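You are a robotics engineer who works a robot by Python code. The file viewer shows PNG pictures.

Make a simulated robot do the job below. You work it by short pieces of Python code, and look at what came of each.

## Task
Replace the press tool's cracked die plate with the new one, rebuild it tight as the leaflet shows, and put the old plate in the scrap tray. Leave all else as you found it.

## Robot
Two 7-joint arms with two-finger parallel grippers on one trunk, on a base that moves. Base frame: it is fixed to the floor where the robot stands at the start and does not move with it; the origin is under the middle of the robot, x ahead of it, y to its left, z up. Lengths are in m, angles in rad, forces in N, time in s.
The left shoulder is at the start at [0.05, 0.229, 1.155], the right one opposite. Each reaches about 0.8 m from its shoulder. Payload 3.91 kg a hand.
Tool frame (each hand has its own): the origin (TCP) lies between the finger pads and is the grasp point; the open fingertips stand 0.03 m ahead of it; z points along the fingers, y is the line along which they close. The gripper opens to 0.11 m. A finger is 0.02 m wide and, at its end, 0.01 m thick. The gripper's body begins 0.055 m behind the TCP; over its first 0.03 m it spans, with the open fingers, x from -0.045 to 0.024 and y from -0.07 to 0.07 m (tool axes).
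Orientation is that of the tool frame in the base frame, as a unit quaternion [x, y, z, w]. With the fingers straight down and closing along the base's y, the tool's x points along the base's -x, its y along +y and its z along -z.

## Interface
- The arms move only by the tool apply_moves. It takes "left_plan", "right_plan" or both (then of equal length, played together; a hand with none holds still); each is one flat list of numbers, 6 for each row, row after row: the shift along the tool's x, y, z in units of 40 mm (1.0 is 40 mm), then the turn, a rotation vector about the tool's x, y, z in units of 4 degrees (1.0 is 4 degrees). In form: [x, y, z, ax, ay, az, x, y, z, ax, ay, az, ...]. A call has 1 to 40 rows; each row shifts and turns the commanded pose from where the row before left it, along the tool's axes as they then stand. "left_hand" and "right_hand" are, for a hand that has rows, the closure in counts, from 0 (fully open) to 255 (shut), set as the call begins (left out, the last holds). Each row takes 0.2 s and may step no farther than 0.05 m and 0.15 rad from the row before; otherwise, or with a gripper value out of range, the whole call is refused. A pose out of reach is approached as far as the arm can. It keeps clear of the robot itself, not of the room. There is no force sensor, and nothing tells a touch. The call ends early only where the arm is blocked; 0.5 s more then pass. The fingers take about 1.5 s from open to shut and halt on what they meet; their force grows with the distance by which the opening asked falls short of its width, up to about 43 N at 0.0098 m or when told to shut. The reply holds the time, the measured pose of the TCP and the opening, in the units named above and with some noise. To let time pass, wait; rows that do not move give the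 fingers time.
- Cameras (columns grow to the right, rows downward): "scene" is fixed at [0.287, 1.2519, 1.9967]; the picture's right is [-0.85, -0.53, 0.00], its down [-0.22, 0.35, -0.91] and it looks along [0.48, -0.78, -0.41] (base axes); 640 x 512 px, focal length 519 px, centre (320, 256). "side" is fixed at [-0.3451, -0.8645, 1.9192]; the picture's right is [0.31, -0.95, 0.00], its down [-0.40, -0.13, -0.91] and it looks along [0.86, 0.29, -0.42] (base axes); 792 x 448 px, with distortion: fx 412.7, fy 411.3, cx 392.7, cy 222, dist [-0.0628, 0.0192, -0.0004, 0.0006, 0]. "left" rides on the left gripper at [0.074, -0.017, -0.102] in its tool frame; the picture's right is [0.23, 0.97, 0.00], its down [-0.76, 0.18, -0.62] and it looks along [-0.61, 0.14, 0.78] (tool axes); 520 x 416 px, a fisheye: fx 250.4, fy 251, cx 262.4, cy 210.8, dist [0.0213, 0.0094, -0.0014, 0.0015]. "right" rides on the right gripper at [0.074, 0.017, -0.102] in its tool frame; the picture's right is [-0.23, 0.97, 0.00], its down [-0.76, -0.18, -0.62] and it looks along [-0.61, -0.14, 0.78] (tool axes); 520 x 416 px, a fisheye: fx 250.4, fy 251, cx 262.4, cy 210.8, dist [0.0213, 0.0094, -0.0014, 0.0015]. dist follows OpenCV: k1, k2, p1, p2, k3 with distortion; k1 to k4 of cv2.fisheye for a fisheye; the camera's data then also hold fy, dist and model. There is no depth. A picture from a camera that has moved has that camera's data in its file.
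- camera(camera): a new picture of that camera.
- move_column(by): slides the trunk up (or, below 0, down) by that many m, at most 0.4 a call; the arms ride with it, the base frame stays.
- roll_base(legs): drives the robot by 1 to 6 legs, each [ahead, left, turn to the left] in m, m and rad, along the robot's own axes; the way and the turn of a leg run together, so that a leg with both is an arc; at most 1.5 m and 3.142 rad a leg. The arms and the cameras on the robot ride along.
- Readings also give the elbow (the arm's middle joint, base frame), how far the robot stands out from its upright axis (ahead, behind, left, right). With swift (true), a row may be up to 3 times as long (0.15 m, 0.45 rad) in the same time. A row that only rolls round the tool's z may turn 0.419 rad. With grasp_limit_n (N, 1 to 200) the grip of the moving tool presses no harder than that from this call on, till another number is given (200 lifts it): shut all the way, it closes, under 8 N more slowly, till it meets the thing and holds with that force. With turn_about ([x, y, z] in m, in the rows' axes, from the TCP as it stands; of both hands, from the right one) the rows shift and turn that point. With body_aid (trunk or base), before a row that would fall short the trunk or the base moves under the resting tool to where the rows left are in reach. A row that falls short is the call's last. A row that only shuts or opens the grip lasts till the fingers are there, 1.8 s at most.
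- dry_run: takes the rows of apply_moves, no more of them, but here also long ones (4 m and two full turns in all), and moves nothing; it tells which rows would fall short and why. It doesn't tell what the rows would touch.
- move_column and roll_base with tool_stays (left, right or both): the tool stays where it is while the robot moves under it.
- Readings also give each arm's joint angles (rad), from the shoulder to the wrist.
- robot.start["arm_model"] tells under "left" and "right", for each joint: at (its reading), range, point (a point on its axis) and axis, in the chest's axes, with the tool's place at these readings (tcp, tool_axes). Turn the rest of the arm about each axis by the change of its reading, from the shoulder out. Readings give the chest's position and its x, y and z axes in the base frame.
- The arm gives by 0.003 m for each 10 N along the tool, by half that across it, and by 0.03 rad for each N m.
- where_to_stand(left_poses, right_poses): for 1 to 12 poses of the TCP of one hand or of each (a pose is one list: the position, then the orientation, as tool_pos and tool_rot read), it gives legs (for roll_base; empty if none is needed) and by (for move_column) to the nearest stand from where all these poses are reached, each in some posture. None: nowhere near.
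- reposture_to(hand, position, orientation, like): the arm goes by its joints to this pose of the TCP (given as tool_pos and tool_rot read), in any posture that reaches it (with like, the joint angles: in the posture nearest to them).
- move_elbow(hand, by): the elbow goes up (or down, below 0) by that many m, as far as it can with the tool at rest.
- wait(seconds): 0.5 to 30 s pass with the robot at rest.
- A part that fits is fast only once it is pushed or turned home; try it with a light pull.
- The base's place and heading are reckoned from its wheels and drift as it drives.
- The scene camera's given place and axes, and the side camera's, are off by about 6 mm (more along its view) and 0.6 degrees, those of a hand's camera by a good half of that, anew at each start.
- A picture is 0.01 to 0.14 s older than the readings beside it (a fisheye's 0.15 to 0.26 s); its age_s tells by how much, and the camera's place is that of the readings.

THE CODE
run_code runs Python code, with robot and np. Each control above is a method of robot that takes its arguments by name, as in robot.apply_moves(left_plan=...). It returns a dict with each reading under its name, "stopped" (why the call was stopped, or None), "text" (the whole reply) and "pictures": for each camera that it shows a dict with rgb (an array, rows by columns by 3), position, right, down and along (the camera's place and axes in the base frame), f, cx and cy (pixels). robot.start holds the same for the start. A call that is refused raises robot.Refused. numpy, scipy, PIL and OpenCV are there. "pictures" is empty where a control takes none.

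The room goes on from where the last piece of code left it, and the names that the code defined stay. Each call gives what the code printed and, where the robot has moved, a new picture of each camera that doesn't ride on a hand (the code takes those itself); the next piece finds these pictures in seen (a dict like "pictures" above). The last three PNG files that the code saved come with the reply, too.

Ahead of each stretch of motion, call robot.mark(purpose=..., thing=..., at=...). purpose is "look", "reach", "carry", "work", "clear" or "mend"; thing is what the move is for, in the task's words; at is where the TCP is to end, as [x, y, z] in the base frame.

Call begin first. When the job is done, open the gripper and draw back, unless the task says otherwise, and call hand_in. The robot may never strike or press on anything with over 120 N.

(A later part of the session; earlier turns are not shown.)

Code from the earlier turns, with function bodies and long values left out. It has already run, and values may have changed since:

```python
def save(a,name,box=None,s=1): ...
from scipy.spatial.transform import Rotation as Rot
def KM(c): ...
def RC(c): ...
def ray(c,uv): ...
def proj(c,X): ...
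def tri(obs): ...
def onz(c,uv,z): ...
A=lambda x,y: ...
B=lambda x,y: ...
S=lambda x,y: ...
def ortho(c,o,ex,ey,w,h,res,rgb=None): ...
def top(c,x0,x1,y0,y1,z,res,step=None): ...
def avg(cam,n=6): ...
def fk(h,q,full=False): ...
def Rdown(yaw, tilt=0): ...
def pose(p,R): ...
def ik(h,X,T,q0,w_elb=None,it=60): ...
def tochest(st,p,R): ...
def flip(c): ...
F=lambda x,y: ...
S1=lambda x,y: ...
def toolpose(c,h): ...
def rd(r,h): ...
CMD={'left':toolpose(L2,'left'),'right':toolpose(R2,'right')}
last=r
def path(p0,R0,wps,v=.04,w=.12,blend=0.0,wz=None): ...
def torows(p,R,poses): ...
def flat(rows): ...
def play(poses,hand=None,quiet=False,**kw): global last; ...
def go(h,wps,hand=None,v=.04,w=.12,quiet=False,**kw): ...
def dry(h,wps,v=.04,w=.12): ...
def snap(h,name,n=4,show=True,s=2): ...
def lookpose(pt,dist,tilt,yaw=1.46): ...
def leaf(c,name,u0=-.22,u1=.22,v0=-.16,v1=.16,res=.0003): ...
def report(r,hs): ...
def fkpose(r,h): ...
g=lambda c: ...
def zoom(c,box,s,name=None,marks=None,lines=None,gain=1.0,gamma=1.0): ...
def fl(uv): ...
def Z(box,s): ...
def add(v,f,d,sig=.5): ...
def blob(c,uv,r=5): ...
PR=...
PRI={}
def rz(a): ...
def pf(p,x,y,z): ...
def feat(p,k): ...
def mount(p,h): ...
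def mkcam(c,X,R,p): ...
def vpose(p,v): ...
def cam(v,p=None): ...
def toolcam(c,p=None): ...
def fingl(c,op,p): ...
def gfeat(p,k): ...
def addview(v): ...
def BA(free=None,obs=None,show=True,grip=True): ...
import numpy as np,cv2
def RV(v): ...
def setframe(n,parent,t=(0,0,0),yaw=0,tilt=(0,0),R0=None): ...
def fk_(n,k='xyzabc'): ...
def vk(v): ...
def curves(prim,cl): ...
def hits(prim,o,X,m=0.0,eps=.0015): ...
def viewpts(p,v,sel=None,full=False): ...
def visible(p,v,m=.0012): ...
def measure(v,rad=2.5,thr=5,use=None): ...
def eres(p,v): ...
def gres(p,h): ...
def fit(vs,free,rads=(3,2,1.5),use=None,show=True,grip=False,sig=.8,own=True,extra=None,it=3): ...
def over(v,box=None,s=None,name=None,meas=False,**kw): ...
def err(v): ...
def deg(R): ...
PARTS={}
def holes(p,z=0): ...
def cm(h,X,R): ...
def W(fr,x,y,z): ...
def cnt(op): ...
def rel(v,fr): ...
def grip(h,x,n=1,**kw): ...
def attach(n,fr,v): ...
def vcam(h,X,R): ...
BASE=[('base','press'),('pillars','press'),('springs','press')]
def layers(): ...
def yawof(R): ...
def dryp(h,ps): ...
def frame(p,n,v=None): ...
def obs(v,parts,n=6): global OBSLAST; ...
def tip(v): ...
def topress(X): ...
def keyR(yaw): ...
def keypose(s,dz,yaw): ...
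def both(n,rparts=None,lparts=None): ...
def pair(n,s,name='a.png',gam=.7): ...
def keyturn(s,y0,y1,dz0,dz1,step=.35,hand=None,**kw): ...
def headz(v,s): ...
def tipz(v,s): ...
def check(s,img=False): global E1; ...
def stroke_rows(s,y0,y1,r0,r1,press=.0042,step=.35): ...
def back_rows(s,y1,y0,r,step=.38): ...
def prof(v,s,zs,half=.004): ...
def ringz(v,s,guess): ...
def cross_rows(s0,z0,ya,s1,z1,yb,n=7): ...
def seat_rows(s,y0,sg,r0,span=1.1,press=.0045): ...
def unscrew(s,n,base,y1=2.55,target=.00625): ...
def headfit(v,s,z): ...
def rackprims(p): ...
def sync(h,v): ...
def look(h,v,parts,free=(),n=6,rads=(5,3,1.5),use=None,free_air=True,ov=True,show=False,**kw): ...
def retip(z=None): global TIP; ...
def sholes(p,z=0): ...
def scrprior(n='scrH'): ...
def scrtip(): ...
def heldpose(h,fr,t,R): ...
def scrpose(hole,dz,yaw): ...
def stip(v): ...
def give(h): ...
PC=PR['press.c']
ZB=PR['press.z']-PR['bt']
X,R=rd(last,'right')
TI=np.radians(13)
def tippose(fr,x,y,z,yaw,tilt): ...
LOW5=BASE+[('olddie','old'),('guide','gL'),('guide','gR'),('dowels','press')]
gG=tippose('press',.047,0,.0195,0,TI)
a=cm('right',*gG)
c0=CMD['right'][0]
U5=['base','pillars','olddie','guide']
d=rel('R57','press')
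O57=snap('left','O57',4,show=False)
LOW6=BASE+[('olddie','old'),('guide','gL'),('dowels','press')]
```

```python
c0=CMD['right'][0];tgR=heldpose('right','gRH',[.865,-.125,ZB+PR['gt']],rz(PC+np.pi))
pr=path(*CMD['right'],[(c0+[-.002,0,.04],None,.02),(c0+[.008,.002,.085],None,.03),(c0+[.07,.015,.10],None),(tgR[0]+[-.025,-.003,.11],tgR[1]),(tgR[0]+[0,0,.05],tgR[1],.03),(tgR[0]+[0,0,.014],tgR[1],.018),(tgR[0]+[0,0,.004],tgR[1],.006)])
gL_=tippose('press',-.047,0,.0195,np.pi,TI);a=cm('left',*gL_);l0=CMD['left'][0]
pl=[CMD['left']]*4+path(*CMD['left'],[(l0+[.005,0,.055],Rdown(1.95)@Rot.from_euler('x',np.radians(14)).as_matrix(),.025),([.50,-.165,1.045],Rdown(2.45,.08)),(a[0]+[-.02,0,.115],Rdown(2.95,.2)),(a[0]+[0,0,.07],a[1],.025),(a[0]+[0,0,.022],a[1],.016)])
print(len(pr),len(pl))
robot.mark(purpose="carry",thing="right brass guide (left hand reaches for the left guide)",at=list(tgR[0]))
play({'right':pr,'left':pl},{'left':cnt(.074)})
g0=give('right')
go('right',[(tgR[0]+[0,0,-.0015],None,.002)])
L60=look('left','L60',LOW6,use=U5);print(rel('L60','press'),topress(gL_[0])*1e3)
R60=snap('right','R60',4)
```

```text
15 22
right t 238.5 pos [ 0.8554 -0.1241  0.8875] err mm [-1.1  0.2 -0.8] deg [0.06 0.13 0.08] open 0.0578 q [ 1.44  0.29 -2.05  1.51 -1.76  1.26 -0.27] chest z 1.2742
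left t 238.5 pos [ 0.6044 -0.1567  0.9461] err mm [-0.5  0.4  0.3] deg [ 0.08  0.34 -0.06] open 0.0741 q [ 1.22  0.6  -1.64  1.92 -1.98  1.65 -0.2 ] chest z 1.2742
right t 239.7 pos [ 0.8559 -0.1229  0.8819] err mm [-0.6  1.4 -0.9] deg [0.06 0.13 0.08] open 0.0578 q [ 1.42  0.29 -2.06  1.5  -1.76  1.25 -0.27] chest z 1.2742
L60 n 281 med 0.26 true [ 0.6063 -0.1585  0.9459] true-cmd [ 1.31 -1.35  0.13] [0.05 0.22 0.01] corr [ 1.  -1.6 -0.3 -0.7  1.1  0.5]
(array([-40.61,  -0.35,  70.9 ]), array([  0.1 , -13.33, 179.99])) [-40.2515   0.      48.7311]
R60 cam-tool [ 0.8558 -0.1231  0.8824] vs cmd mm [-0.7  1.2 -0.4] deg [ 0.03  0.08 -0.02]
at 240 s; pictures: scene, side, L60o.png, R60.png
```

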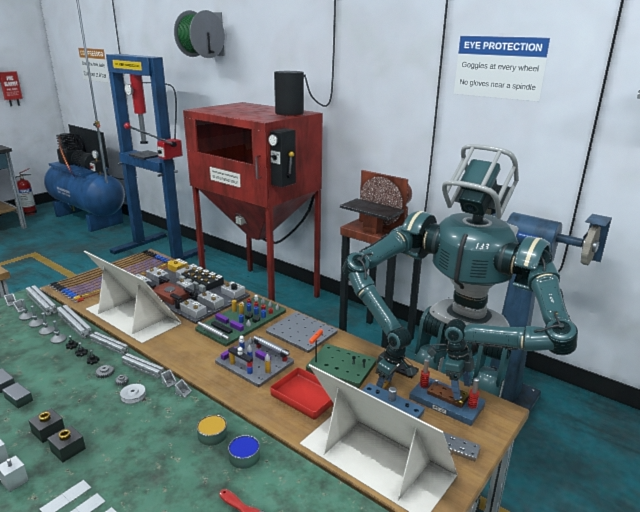

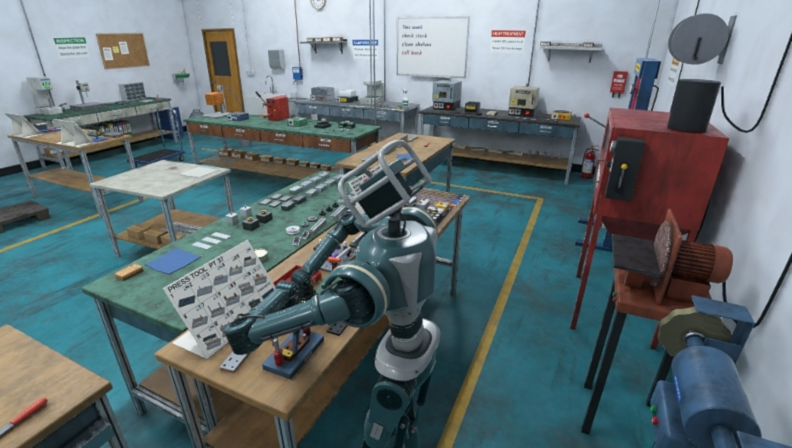

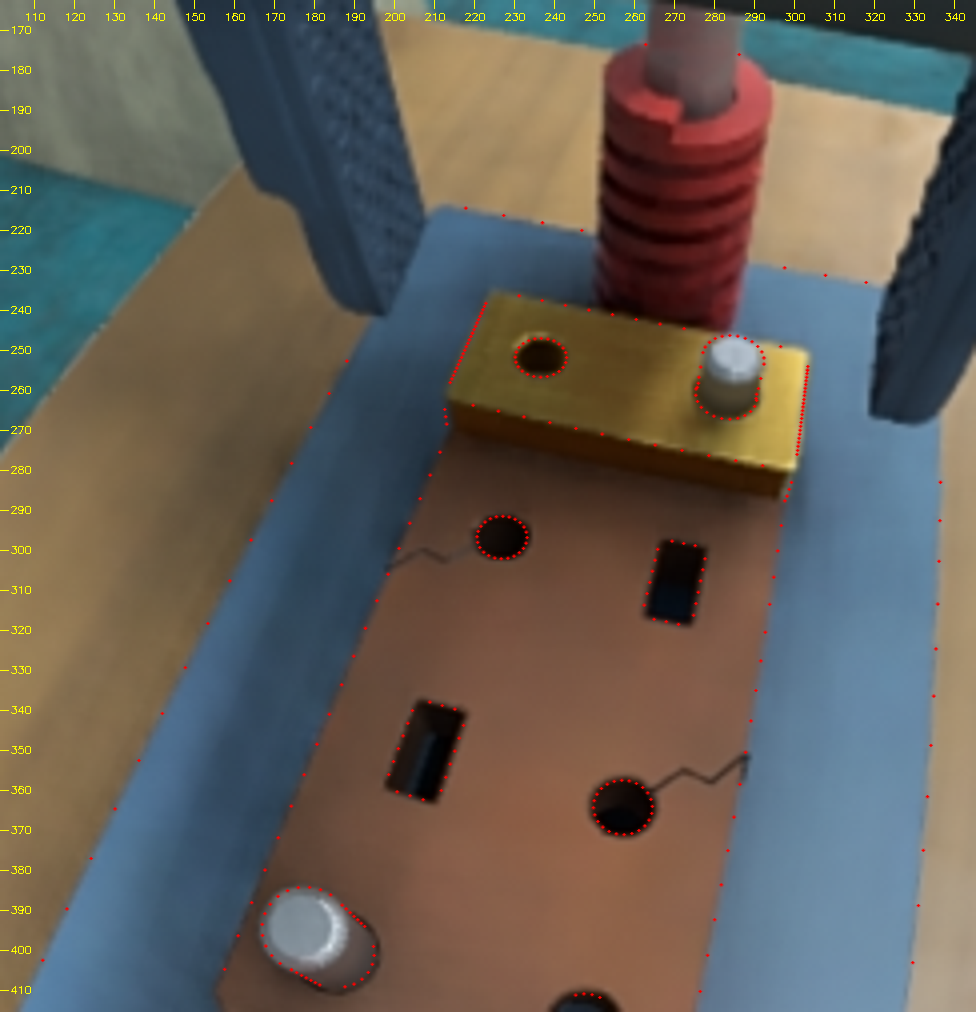

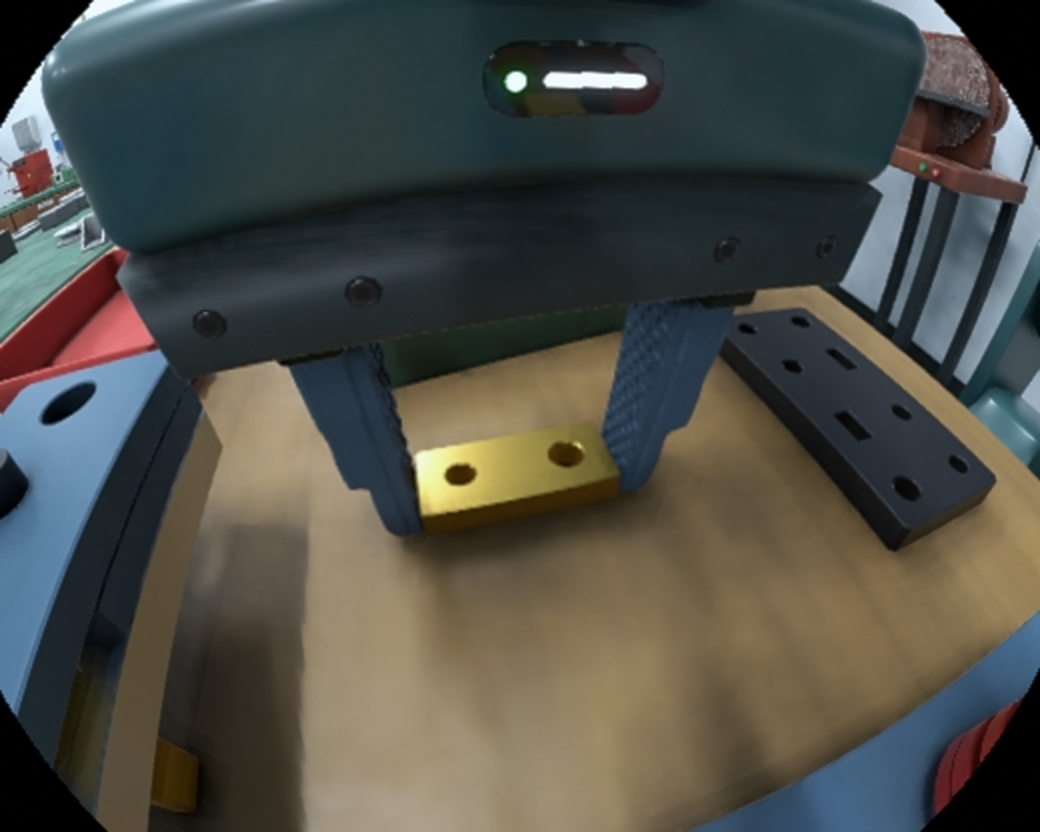

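```python
robot.mark(purpose="reach",thing="left brass guide",at=list(gL_[0]))
play({'left':path(*CMD['left'],[cm('left',*gL_)],v=.007),'right':path(*CMD['right'],[(CMD['right'][0]+[0,0,-.0015],None)])})
L61=look('left','L61',LOW6,use=U5,ov=False);print(rel('L61','press'))
R61=look('right','R61',[('strip','stripB'),('guide','gRH')],use=['strip'],ov=False,free_air=False);print(frame(PR,'gRH','R61')[0][2]-PR['gt']-ZB)
```

```text
left t 241.0 pos [ 0.6054 -0.1586  0.9231] err mm [-0.  -2.2 -0.9] deg [ 0.16 -0.14  0.07] open 0.0741 q [ 1.18  0.59 -1.67  1.89 -2.03  1.6  -0.2 ] chest z 1.2742
right t 241.0 pos [ 0.8558 -0.1229  0.8818] err mm [-0.7  1.4  0.5] deg [ 0.06  0.01 -0.03] open 0.0578 q [ 1.42  0.28 -2.06  1.5  -1.76  1.25 -0.27] chest z 1.2742
L61 n 284 med 0.22 true [ 0.6068 -0.159   0.9263] true-cmd [ 1.42 -2.62  2.29] [ 0.04  0.1  -0.03] corr [ 1.7 -0.8  4.4 -1.6  3.9 -1.5]
(array([-39.97,  -0.8 ,  51.32]), array([ -0.06, -13.1 , 179.95]))
R61 n 211 med 0.30 true [ 0.8561 -0.1241  0.8833] true-cmd [-0.35  0.17  1.96] [ 0.07 -0.1  -0.02] corr [ 0.5 -1.   1.  -1.4 -0.8  0.7]
-0.0002905076411700014
at 241 s; pictures: scene, side
```

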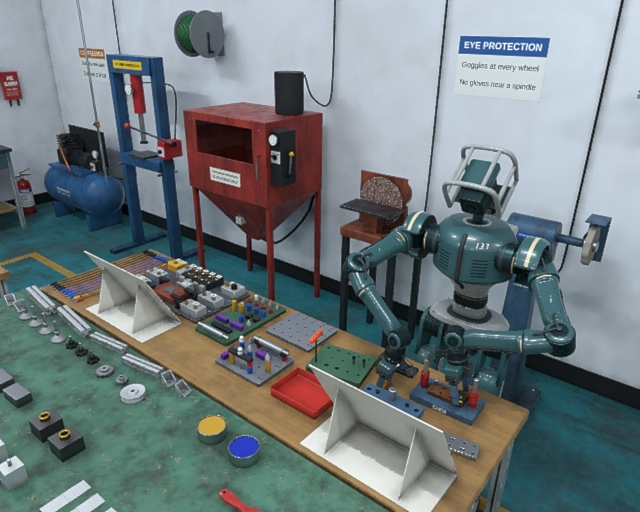

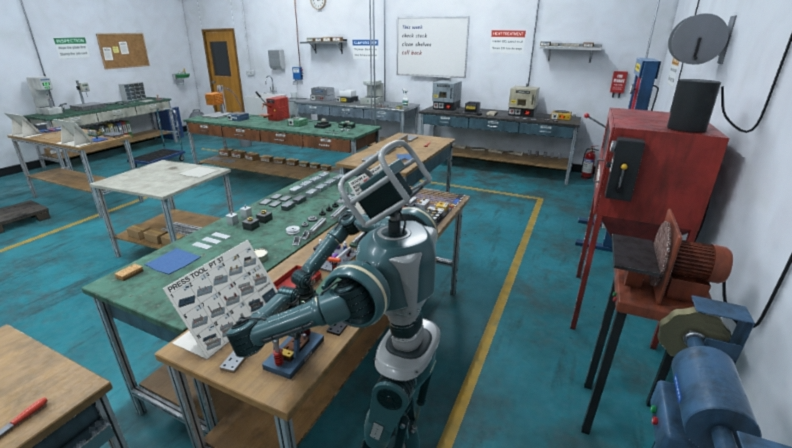

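```python
X,R=frame(PR,'gRH','R61');setframe('gRB','world',[X[0],X[1],ZB+PR['gt']],np.arctan2(R[1,0],R[0,0]))
a=cm('left',*gL_)
play({'left':[(a[0]+[0,0,.0006],a[1])]*2,'right':[(CMD['right'][0]+[0,0,.0012],CMD['right'][1])]*2},{'right':cnt(.074)})
L62=look('left','L62',LOW6,use=U5,ov=False);print(rel('L62','press'))
```

```text
left t 241.7 pos [ 0.6045 -0.1574  0.9199] err mm [-0.6  0.2 -0.6] deg [ 0.07  0.09 -0.02] open 0.0741 q [ 1.18  0.59 -1.67  1.88 -2.03  1.6  -0.2 ] chest z 1.2742
right t 241.7 pos [ 0.8558 -0.1224  0.8816] err mm [-0.7  1.9 -0.9] deg [-0.03  0.37 -0.04] open 0.0744 q [ 1.42  0.29 -2.06  1.5  -1.76  1.25 -0.28] chest z 1.2742
L62 n 282 med 0.23 true [ 0.6063 -0.1579  0.9215] true-cmd [ 1.26 -0.34  1.  ] [ 0.08  0.13 -0.06] corr [ 2.1 -1.1  0.3  0.6  0.8  0.7]
(array([-40.59,   0.24,  46.51]), array([  -0.21,  -12.92, -179.96]))
at 242 s; pictures: scene, side
```

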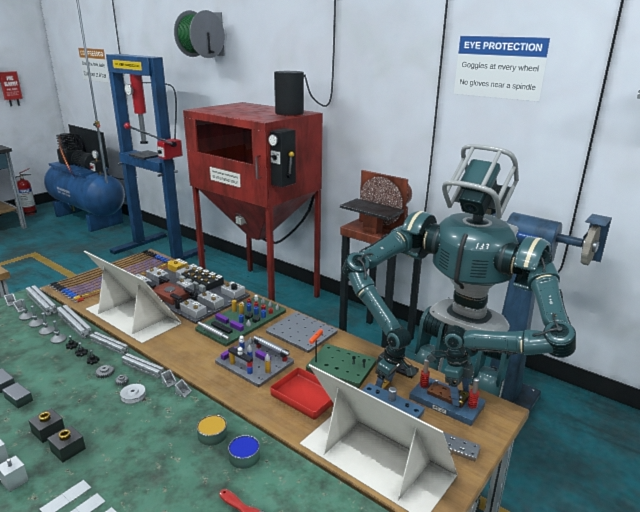

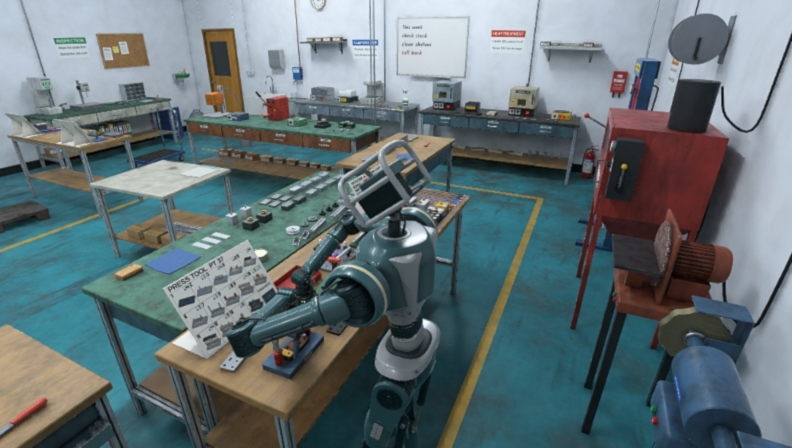

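```python
def go(h,wps,hand=None,v=.04,w=.12,quiet=False,rest=1,**kw):
    ps=path(*CMD[h],wps,v,w);return play({h:ps+[ps[-1]]*rest},{h:hand},quiet,**kw)
R62=look('right','R62',[('strip','stripB'),('guide','gRB')],free=fk_('gRB','xyc'),ov=False)
go('left',[cm('left',*gL_)],hand=cnt(.066),quiet=True)
grip('left',255)
L63=look('left','L63',LOW6,use=U5,ov=False,free_air=False);print(rel('L63','press'));attach('gLH','gL','L63')
robot.mark(purpose="carry",thing="left brass guide (set aside on the bench)",at=[.475,-.12,.884])
go('left',[(CMD['left'][0]+[0,0,.005],None,.003)],rest=0)
if give('left')>-.003: go('left',[(CMD['left'][0]+[0,0,.02],None,.007)])
LOW7=BASE+[('olddie','old'),('dowels','press')]
L64=look('left','L64',LOW7+[('guide','gLH')],use=['base','pillars','olddie','dowels'],ov=False);over('L64',(100,160,350,416))
```

```text
R62 n 317 med 0.24 true [ 0.8561 -0.1225  0.8837] true-cmd [-0.38  1.78  1.16] [-0.    0.4  -0.11] corr [ 0.9 -0.2  1.   2.4 -0.4  0.8]
left t 244.1 pos [ 0.6059 -0.1561  0.9226] err mm [ 1.2  1.3 -0.2] deg [-0.51 -0.03 -0.1 ] open 0.0576 q [ 1.18  0.59 -1.66  1.88 -2.02  1.61 -0.21] chest z 1.2742
L63 n 256 med 0.24 true [ 0.6067 -0.1582  0.9239] true-cmd [ 2.   -0.77  1.14] [-0.5   0.06  0.05] corr [ 2.3 -0.9 -0.5  0.4  0.1  1.2]
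(array([-40.2 ,   0.  ,  48.89]), array([  0.53, -12.95, 179.91]))
left t 244.8 pos [ 0.6044 -0.1575  0.9271] err mm [-0.3 -0.1 -0.7] deg [-0.41 -0.03 -0.23] open 0.0576 q [ 1.19  0.6  -1.66  1.89 -2.01  1.61 -0.21] chest z 1.2742
left t 245.9 pos [ 0.6045 -0.1575  0.9484] err mm [-0.2 -0.1  0.6] deg [-0.41 -0.03 -0.23] open 0.0576 q [ 1.22  0.6  -1.64  1.92 -1.97  1.65 -0.2 ] chest z 1.2742
L64 n 222 med 0.25 true [ 0.6058 -0.1585  0.9459] true-cmd [ 1.12 -1.11 -1.83] [-0.5  -0.02  0.11] corr [ 2.3 -0.9 -3.8  0.4 -0.   0.5]
at 246 s; pictures: scene, side, L64o.png
```

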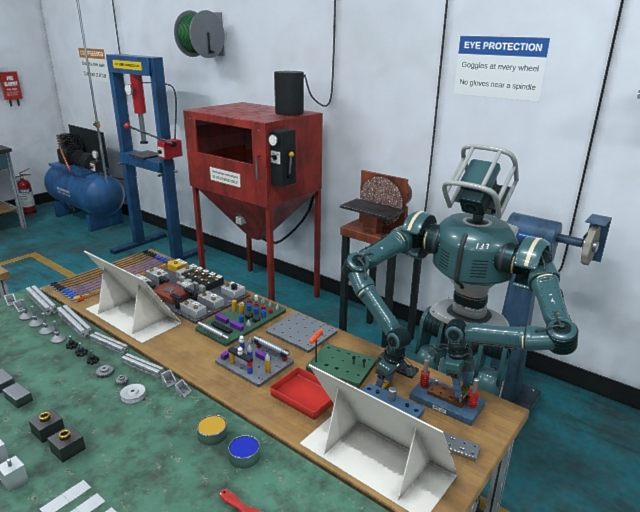

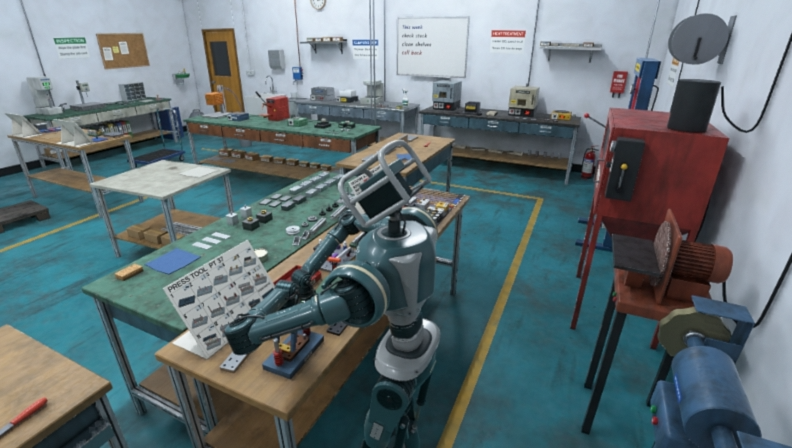

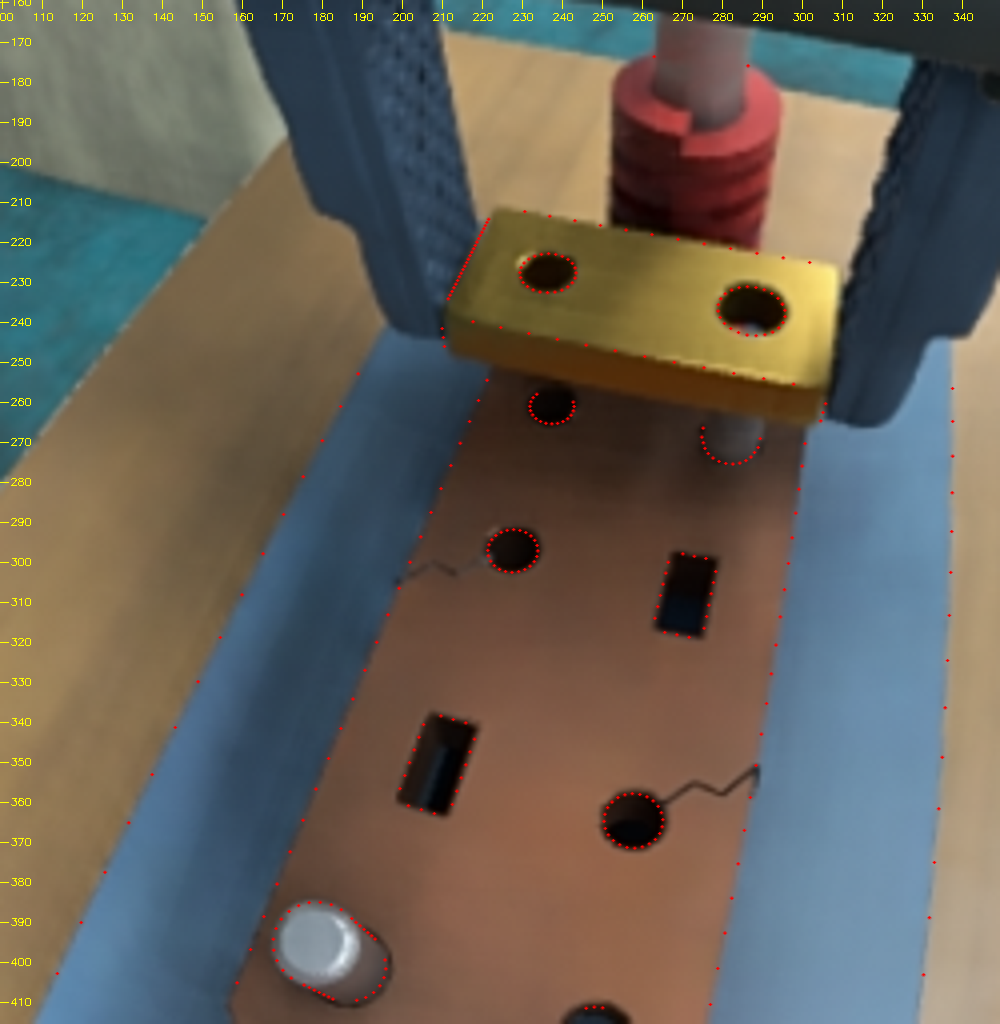

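```python
print(L64['age_s'])
last=robot.wait(seconds=.5)
L65=look('left','L65',LOW7+[('guide','gLH')],use=['base','pillars','olddie','dowels'],ov=False);print(rel('L65','press'),rel('L64','press'),L65['age_s'])
```

```text
0.229
L65 n 226 med 0.23 true [ 0.6056 -0.1585  0.9482] true-cmd [ 1.58 -0.94 -0.81] [-0.12 -0.03  0.2 ] corr [ 2.2 -0.8 -1.2 -0.6 -0.8  1.3]
(array([-41.28,  -0.45,  73.23]), array([   0.59,  -12.83, -179.98])) (array([-41.05,  -0.42,  70.92]), array([  0.52, -12.87, 179.98])) 0.238
at 246 s; pictures: scene, side
```

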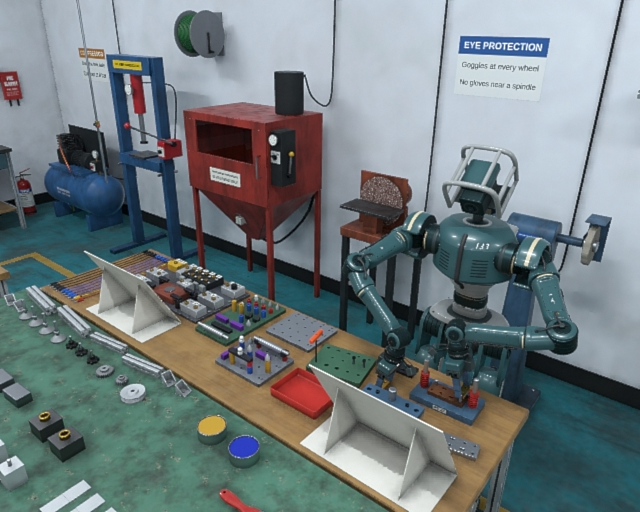

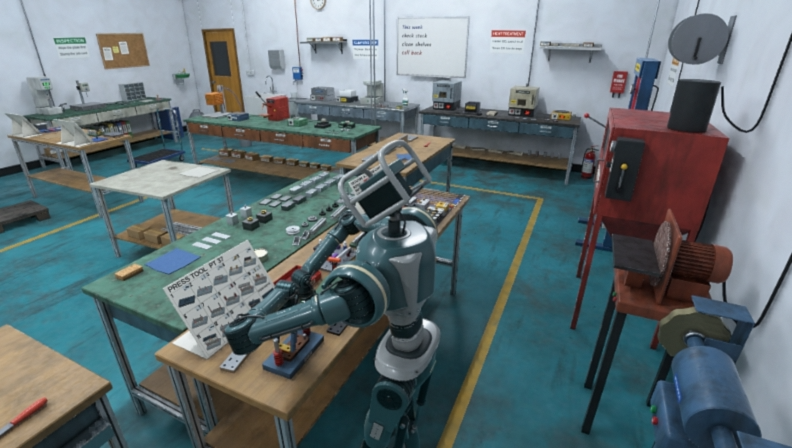

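```python
def go(h,wps,hand=None,v=.04,w=.12,quiet=False,rest=3,**kw):
    ps=path(*CMD[h],wps,v,w);return play({h:ps+[ps[-1]]*rest},{h:hand},quiet,**kw)
c0=CMD['left'][0];tgL=heldpose('left','gLH',[.468,-.10,ZB+PR['gt']],rz(PC))
go('left',[(c0+[.002,0,.04],None,.02),(c0+[-.008,.004,.085],None,.03),(c0+[-.065,.025,.10],None),(tgL[0]+[.015,-.003,.11],tgL[1]),(tgL[0]+[0,0,.05],tgL[1],.03),(tgL[0]+[0,0,.014],tgL[1],.018),(tgL[0]+[0,0,.004],tgL[1],.006)],rest=1)
g0=give('left')
go('left',[(tgL[0]+[0,0,-.002],None,.002)],rest=2)
L66=look('left','L66',LOW7+[('die','new'),('guide','gLH')],use=['base','die'],free_air=False);print(frame(PR,'gLH','L66')[0][2]-PR['gt']-ZB,give('left')-g0)
```

```text
left t 249.9 pos [ 0.4763 -0.0998  0.8877] err mm [ 1.6  0.1 -1. ] deg [ 0.24 -0.06  0.02] open 0.0576 q [ 1.14  0.87 -1.66  1.74 -2.06  1.41 -0.58] chest z 1.2751
left t 251.4 pos [ 0.4754 -0.0998  0.8823] err mm [ 0.7  0.1 -0.4] deg [0.13 0.06 0.03] open 0.0576 q [ 1.13  0.86 -1.66  1.72 -2.07  1.4  -0.58] chest z 1.2751
L66 n 140 med 0.27 true [ 0.4773 -0.1007  0.8827] true-cmd [ 2.64 -0.79  0.03] [ 0.22  0.05 -0.02] corr [ 2.7 -0.9 -0.3  0.7 -1.4 -1.7]
-0.0013822443878747093 0.0005999999999999339
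at 251 s; pictures: scene, side, L66o.png
```

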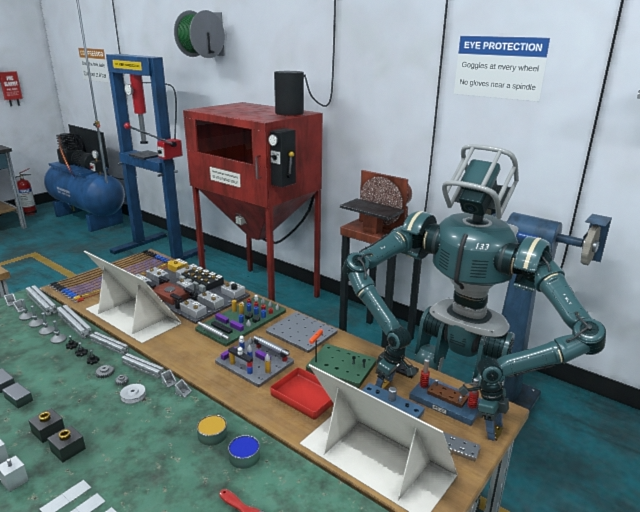

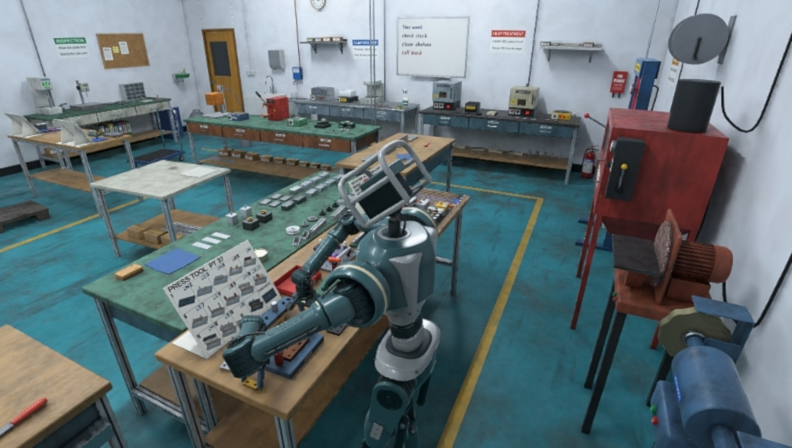

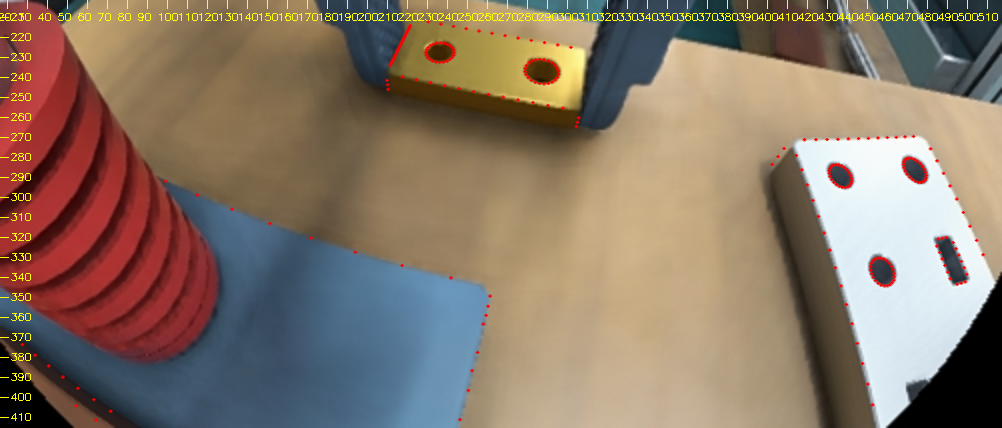

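```python
ZB=.8503
X,R=frame(PR,'gLH','L66');setframe('gLB','world',[X[0],X[1],ZB+PR['gt']],np.arctan2(R[1,0],R[0,0]))
robot.mark(purpose="clear",thing="left brass guide",at=list(CMD['left'][0]+[0,0,.04]))
grip('left',cnt(.074),quiet=True)
L67=look('left','L67',LOW7+[('die','new'),('guide','gLB')],free=fk_('gLB','xyc'),use=['base','die','guide'],ov=False)
gN=(W('new',0,0,-PR['dt']+.0325),Rdown(np.pi+PR['new.c']));a=cm('left',*gN);l0=CMD['left'][0]
pl=path(*CMD['left'],[(l0+[0,0,.025],None,.015),(l0+[.01,.04,.06],Rdown(3.1,.15),.025),(a[0]+[-.015,-.02,.06],a[1],.03),(a[0]+[0,0,.028],a[1],.016)])
gO=(W('press',0,0,.0325),Rdown(PC));b=cm('right',*gO);c0=CMD['right'][0]
pr=path(*CMD['right'],[(c0+[0,0,.03],None,.018),(c0+[-.005,-.003,.10],None,.03),([.79,-.145,1.035],Rdown(PC,.1)),(b[0]+[.03,0,.125],b[1]),(b[0]+[0,0,.085],b[1],.025),(b[0]+[0,0,.03],b[1],.018)])
print(len(pl),len(pr))
robot.mark(purpose="reach",thing="cracked die plate (left hand goes over the new plate)",at=list(gO[0]))
play({'left':pl,'right':pr+[pr[-1]]*3})
U7=['base','pillars','olddie','dowels']
R68=look('right','R68',LOW7+[('die','new')],use=U7,ov=False);print(rel('R68','press'))
L68=look('left','L68',LOW7+[('die','new')],use=['die'],ov=False);print(rel('L68','new'))
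save(flip(R68),'r.png',s=2);save(flip(L68),'l.png',s=2)
print([onz(cam('R4'),F(*u),.886) for u in((452,437),(638,403),(598,315),(437,331))],tri([(cam('R4'),F(638,403)),(cam('R7'),F(378,578))]),tri([(cam('R4'),F(598,315)),(cam('R7'),F(168,557))]))
```

```text
L67 n 266 med 0.23 true [ 0.4778 -0.1012  0.8826] true-cmd [ 3.07 -1.38 -0.01] [ 0.03  0.02 -0.01] corr [ 2.4 -0.8  0.2 -3.4  1.1 -0.4]
11 16
left t 256.1 pos [0.5534 0.0212 0.9095] err mm [ 1.2  0.2 -0.5] deg [ 0.07  0.05 -0.23] open 0.075 q [ 1.2   0.55 -1.49  1.18 -1.83  1.33 -0.77] chest z 1.2721
right t 256.1 pos [ 0.6466 -0.1636  0.9326] err mm [ 0.5 -1.8 -3.3] deg [ 0.18 -0.33  0.06] open 0.0749 q [ 1.44 -0.11 -1.91  1.41 -1.66  1.23 -0.03] chest z 1.2721
R68 n 297 med 0.27 true [ 0.6475 -0.1649  0.9344] true-cmd [ 1.38 -3.06 -1.53] [ 0.04 -0.31  0.02] corr [ 2.1 -1.8  0.1 -4.6 -1.4  0.7]
(array([ 1.07, -2.81, 59.4 ]), array([-0.02, -0.33,  0.04]))
L68 n 250 med 0.33 true [0.5547 0.0187 0.9102] true-cmd [ 2.52 -2.33  0.25] [ 0.09 -0.01 -0.03] corr [ 1.6 -2.4  1.4 -1.4 -0.3  0.9]
(array([-0.37, -1.24, 44.41]), array([ -0.25,   0.07, 179.99]))
[array([ 0.9591, -0.0036,  0.886 ]), array([ 1.1487, -0.0236,  0.886 ]), array([1.1678, 0.1127, 0.886 ]), array([0.9797, 0.1459, 0.886 ])] (array([ 1.1437, -0.0285,  0.8936]), array([0.2757, 0.5002])) (array([1.174 , 0.1249, 0.8747]), array([0.496 , 0.8742]))
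at 256 s; pictures: scene, side, r.png, l.png
```

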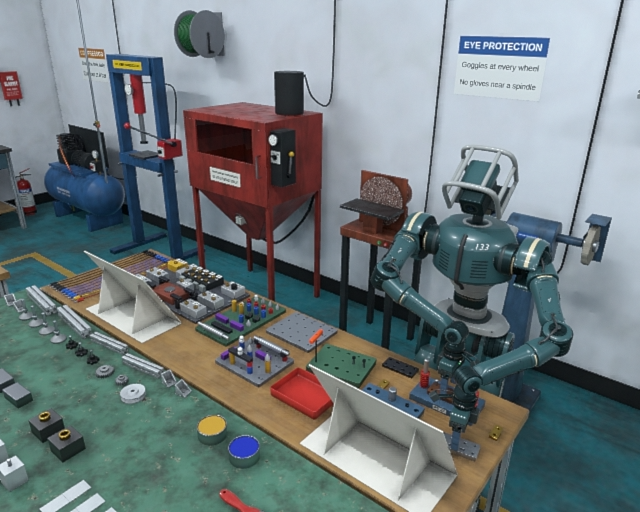

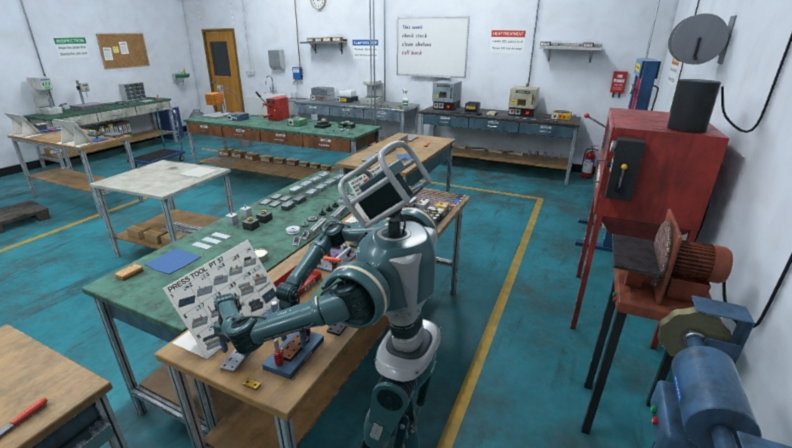

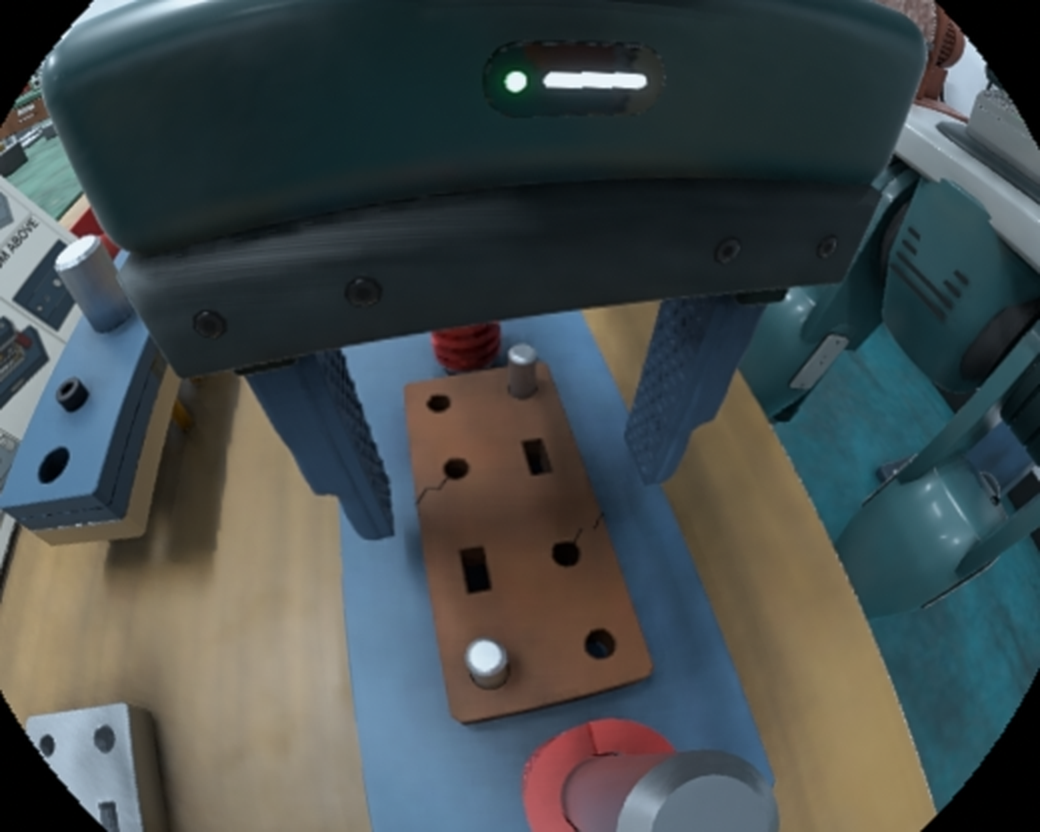

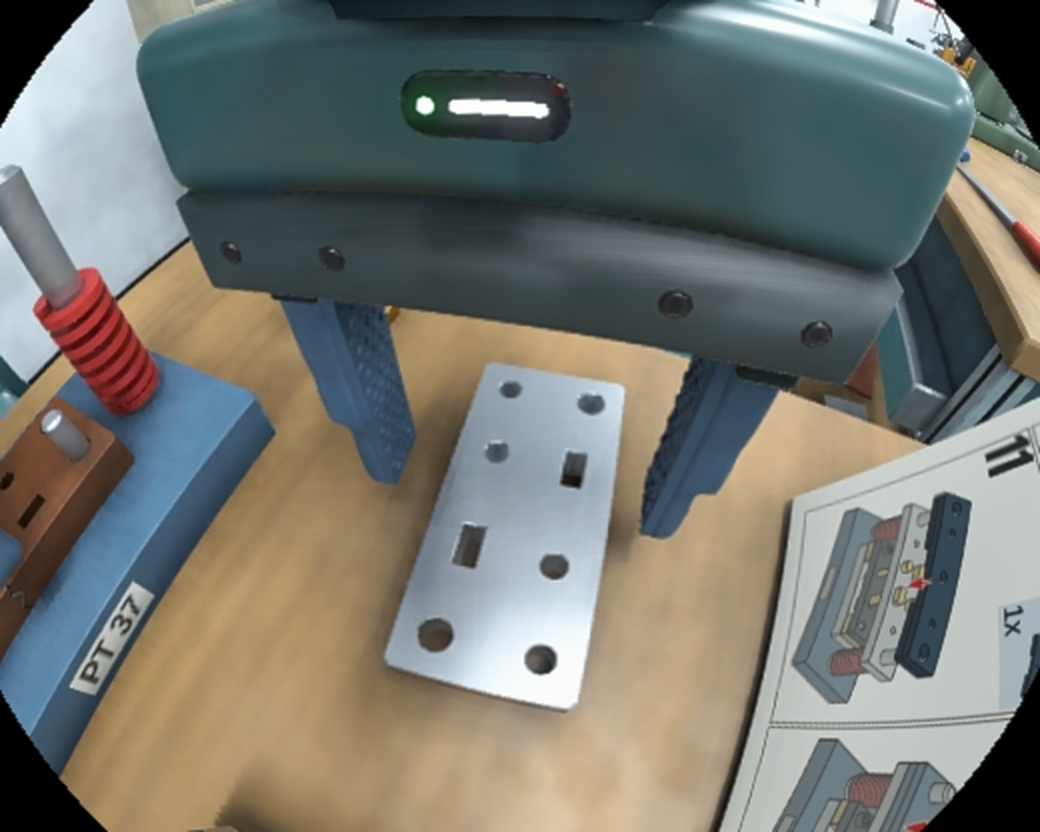

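```python
pl=path(*CMD['left'],[cm('left',*gN)],v=.009);pr=path(*CMD['right'],[cm('right',*gO)],v=.009)
play({'left':pl+[pl[-1]]*3,'right':pr+[pr[-1]]*3})
R69=look('right','R69',LOW7+[('die','new')],use=U7,ov=False);print(rel('R69','press'))
L69=look('left','L69',LOW7+[('die','new')],use=['die'],ov=False);print(rel('L69','new'))
over('R69',(150,150,420,416));over('L69',(0,50,350,416))
```

```text
left t 257.8 pos [0.554  0.0229 0.8809] err mm [ 0.5  0.5 -0.4] deg [ 0.17 -0.04 -0.09] open 0.075 q [ 1.15  0.52 -1.5   1.1  -1.84  1.28 -0.8 ] chest z 1.2721
right t 257.8 pos [ 0.6455 -0.1597  0.9064] err mm [ 0.3  0.8 -0.2] deg [-0.27  0.11  0.06] open 0.0749 q [ 1.39 -0.12 -1.94  1.35 -1.68  1.19 -0.06] chest z 1.2721
R69 n 259 med 0.27 true [ 0.6473 -0.1616  0.9085] true-cmd [ 2.09 -1.18  1.91] [-0.37  0.08  0.05] corr [ 3.  -0.6  0.1 -1.1 -0.7 -0.5]
(array([ 0.54,  0.42, 33.45]), array([-0.22,  0.07,  0.08]))
L69 n 200 med 0.31 true [0.5554 0.0199 0.882 ] true-cmd [ 1.81 -2.45  0.63] [0.3  0.02 0.04] corr [ 2.4 -1.5  0.9  0.8  0.4 -0.2]
(array([ 0.36, -0.02, 16.17]), array([ -0.37,  -0.04, 179.91]))
at 258 s; pictures: scene, side, R69o.png, L69o.png
```

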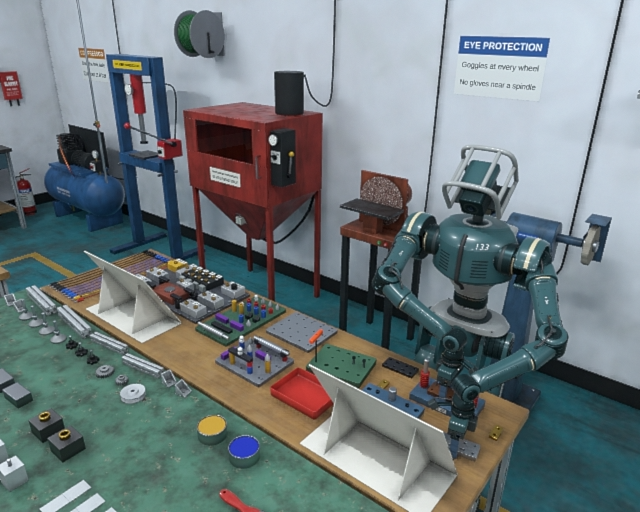

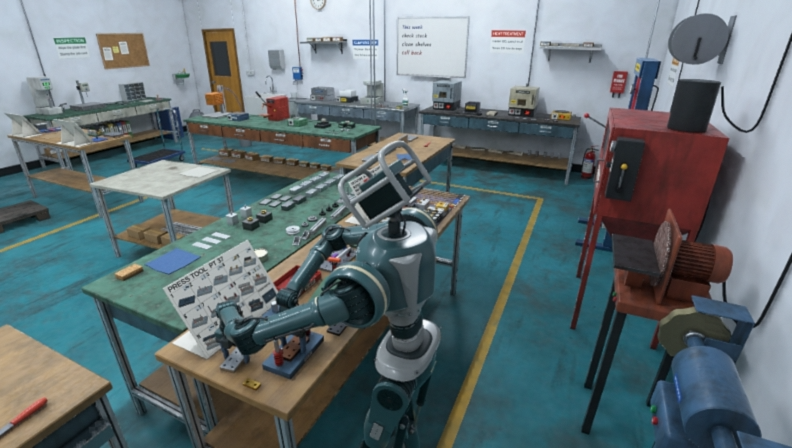

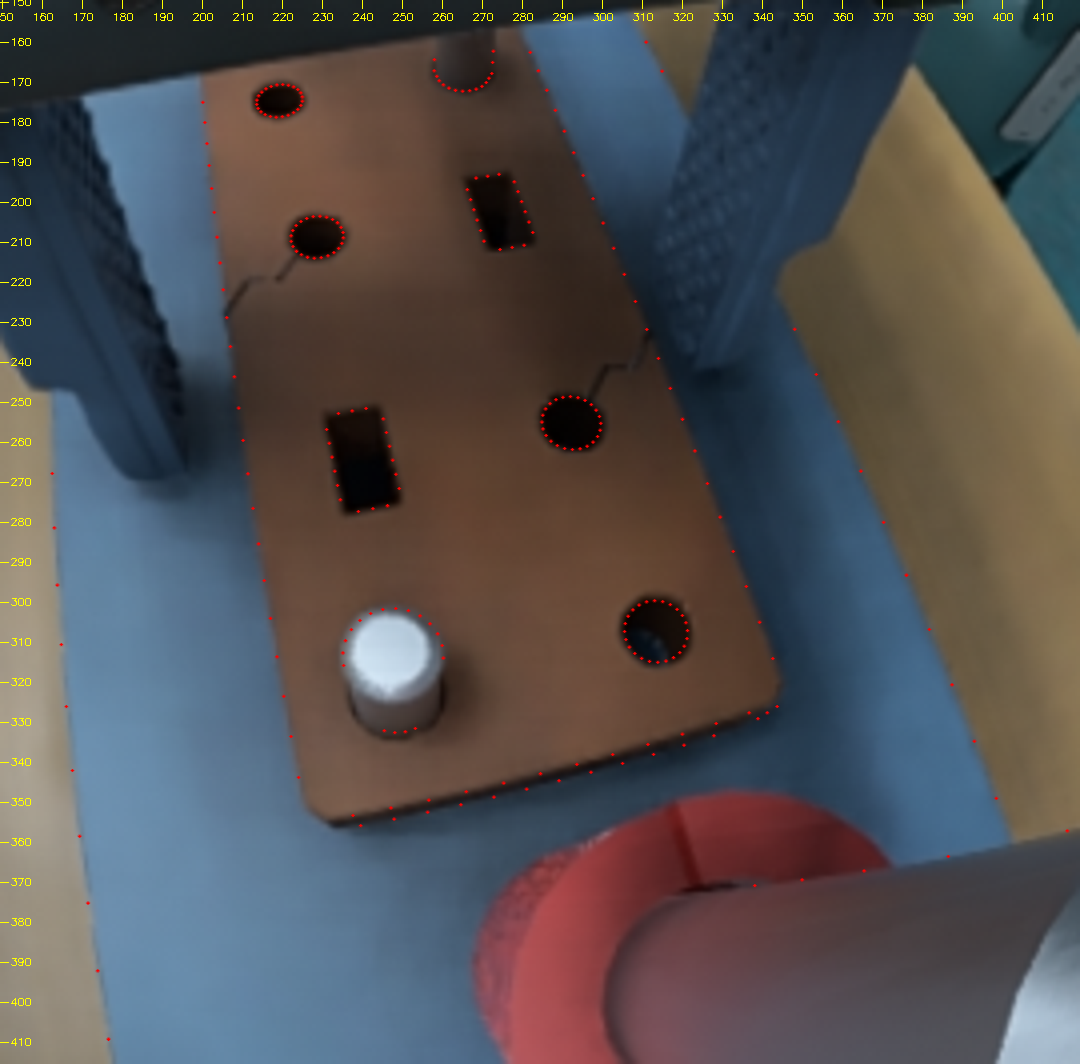

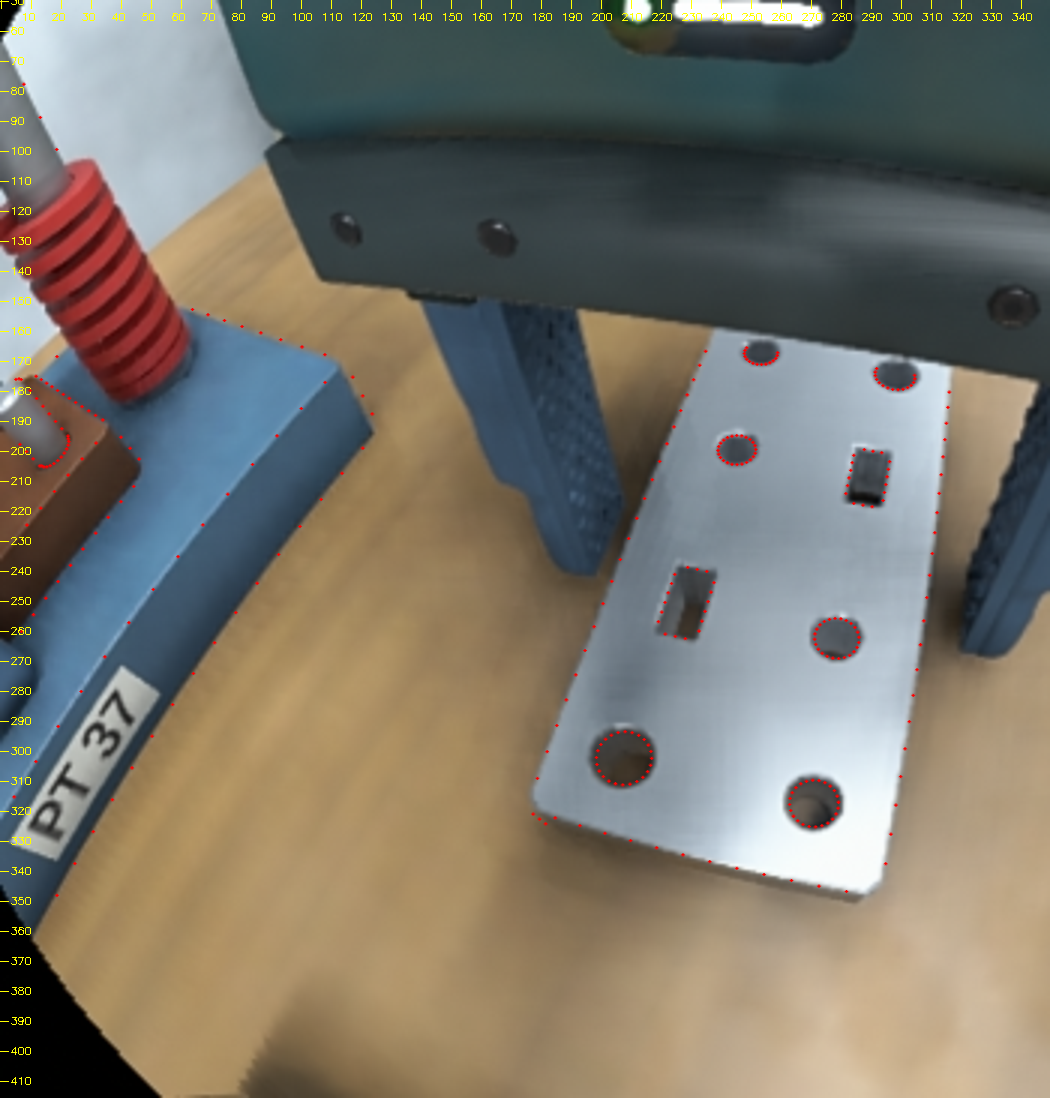

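```python
play({'left':[CMD['left']],'right':[CMD['right']]},{'left':255,'right':255})
PR.update(dr=.0051,sr=.0043);PRI['dr']=(.0051,.0005);PRI['sr']=(.0043,.0005)
R70=look('right','R70',LOW7+[('die','new')],use=U7,ov=False,free_air=False);print(rel('R70','press'));attach('oldH','old','R70')
robot.mark(purpose="carry",thing="cracked die plate to the scrap tray",at=[1.05,.055,.886])
go('right',[(CMD['right'][0]+[0,0,.007],None,.0035)],rest=1)
if give('right')>-.005: go('right',[(CMD['right'][0]+[0,0,.036],None,.007)])
LOW8=BASE+[('dowels','press')]
R71=look('right','R71',LOW8+[('die','oldH')],use=['base','pillars'],ov=False);over('R71',(150,150,420,416));print(rel('R71','press'))
```

```text
left t 259.3 pos [0.5537 0.023  0.8811] err mm [0.2 0.8 0.1] deg [-0.27 -0.27 -0.18] open 0.0579 q [ 1.15  0.52 -1.5   1.09 -1.83  1.28 -0.81] chest z 1.2721
right t 259.3 pos [ 0.6456 -0.1601  0.9065] err mm [ 0.7  0.3 -0.9] deg [0.01 0.01 0.01] open 0.0577 q [ 1.39 -0.12 -1.94  1.35 -1.68  1.19 -0.06] chest z 1.2721
R70 n 256 med 0.22 true [ 0.6472 -0.1621  0.9083] true-cmd [ 2.34 -1.74  0.91] [-0.07  0.04 -0.03] corr [ 2.9 -0.7 -0.1 -0.9 -0.2 -1.5]
(array([ 0.51, -0.05, 33.3 ]), array([-0.2 ,  0.13,  0.05]))
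right t 260.4 pos [ 0.6458 -0.1605  0.9108] err mm [ 0.9 -0.1 -3.6] deg [0.01 0.01 0.01] open 0.0577 q [ 1.4  -0.12 -1.94  1.36 -1.68  1.2  -0.06] chest z 1.2721
right t 262.5 pos [ 0.6457 -0.161   0.9503] err mm [ 0.8 -0.6 -0.1] deg [0.01 0.01 0.01] open 0.0577 q [ 1.46 -0.1  -1.88  1.42 -1.63  1.26 -0.04] chest z 1.2721
R71 n 41 med 0.10 true [ 0.6471 -0.1608  0.951 ] true-cmd [ 2.27 -0.4   0.61] [-0.16 -0.03 -0.06] corr [ 1.3 -0.6 -0.6 -2.2  0.2  0.6]
(array([ 0.32,  1.28, 75.99]), array([-0.29,  0.05,  0.03]))
at 263 s; pictures: scene, side, R71o.png
```

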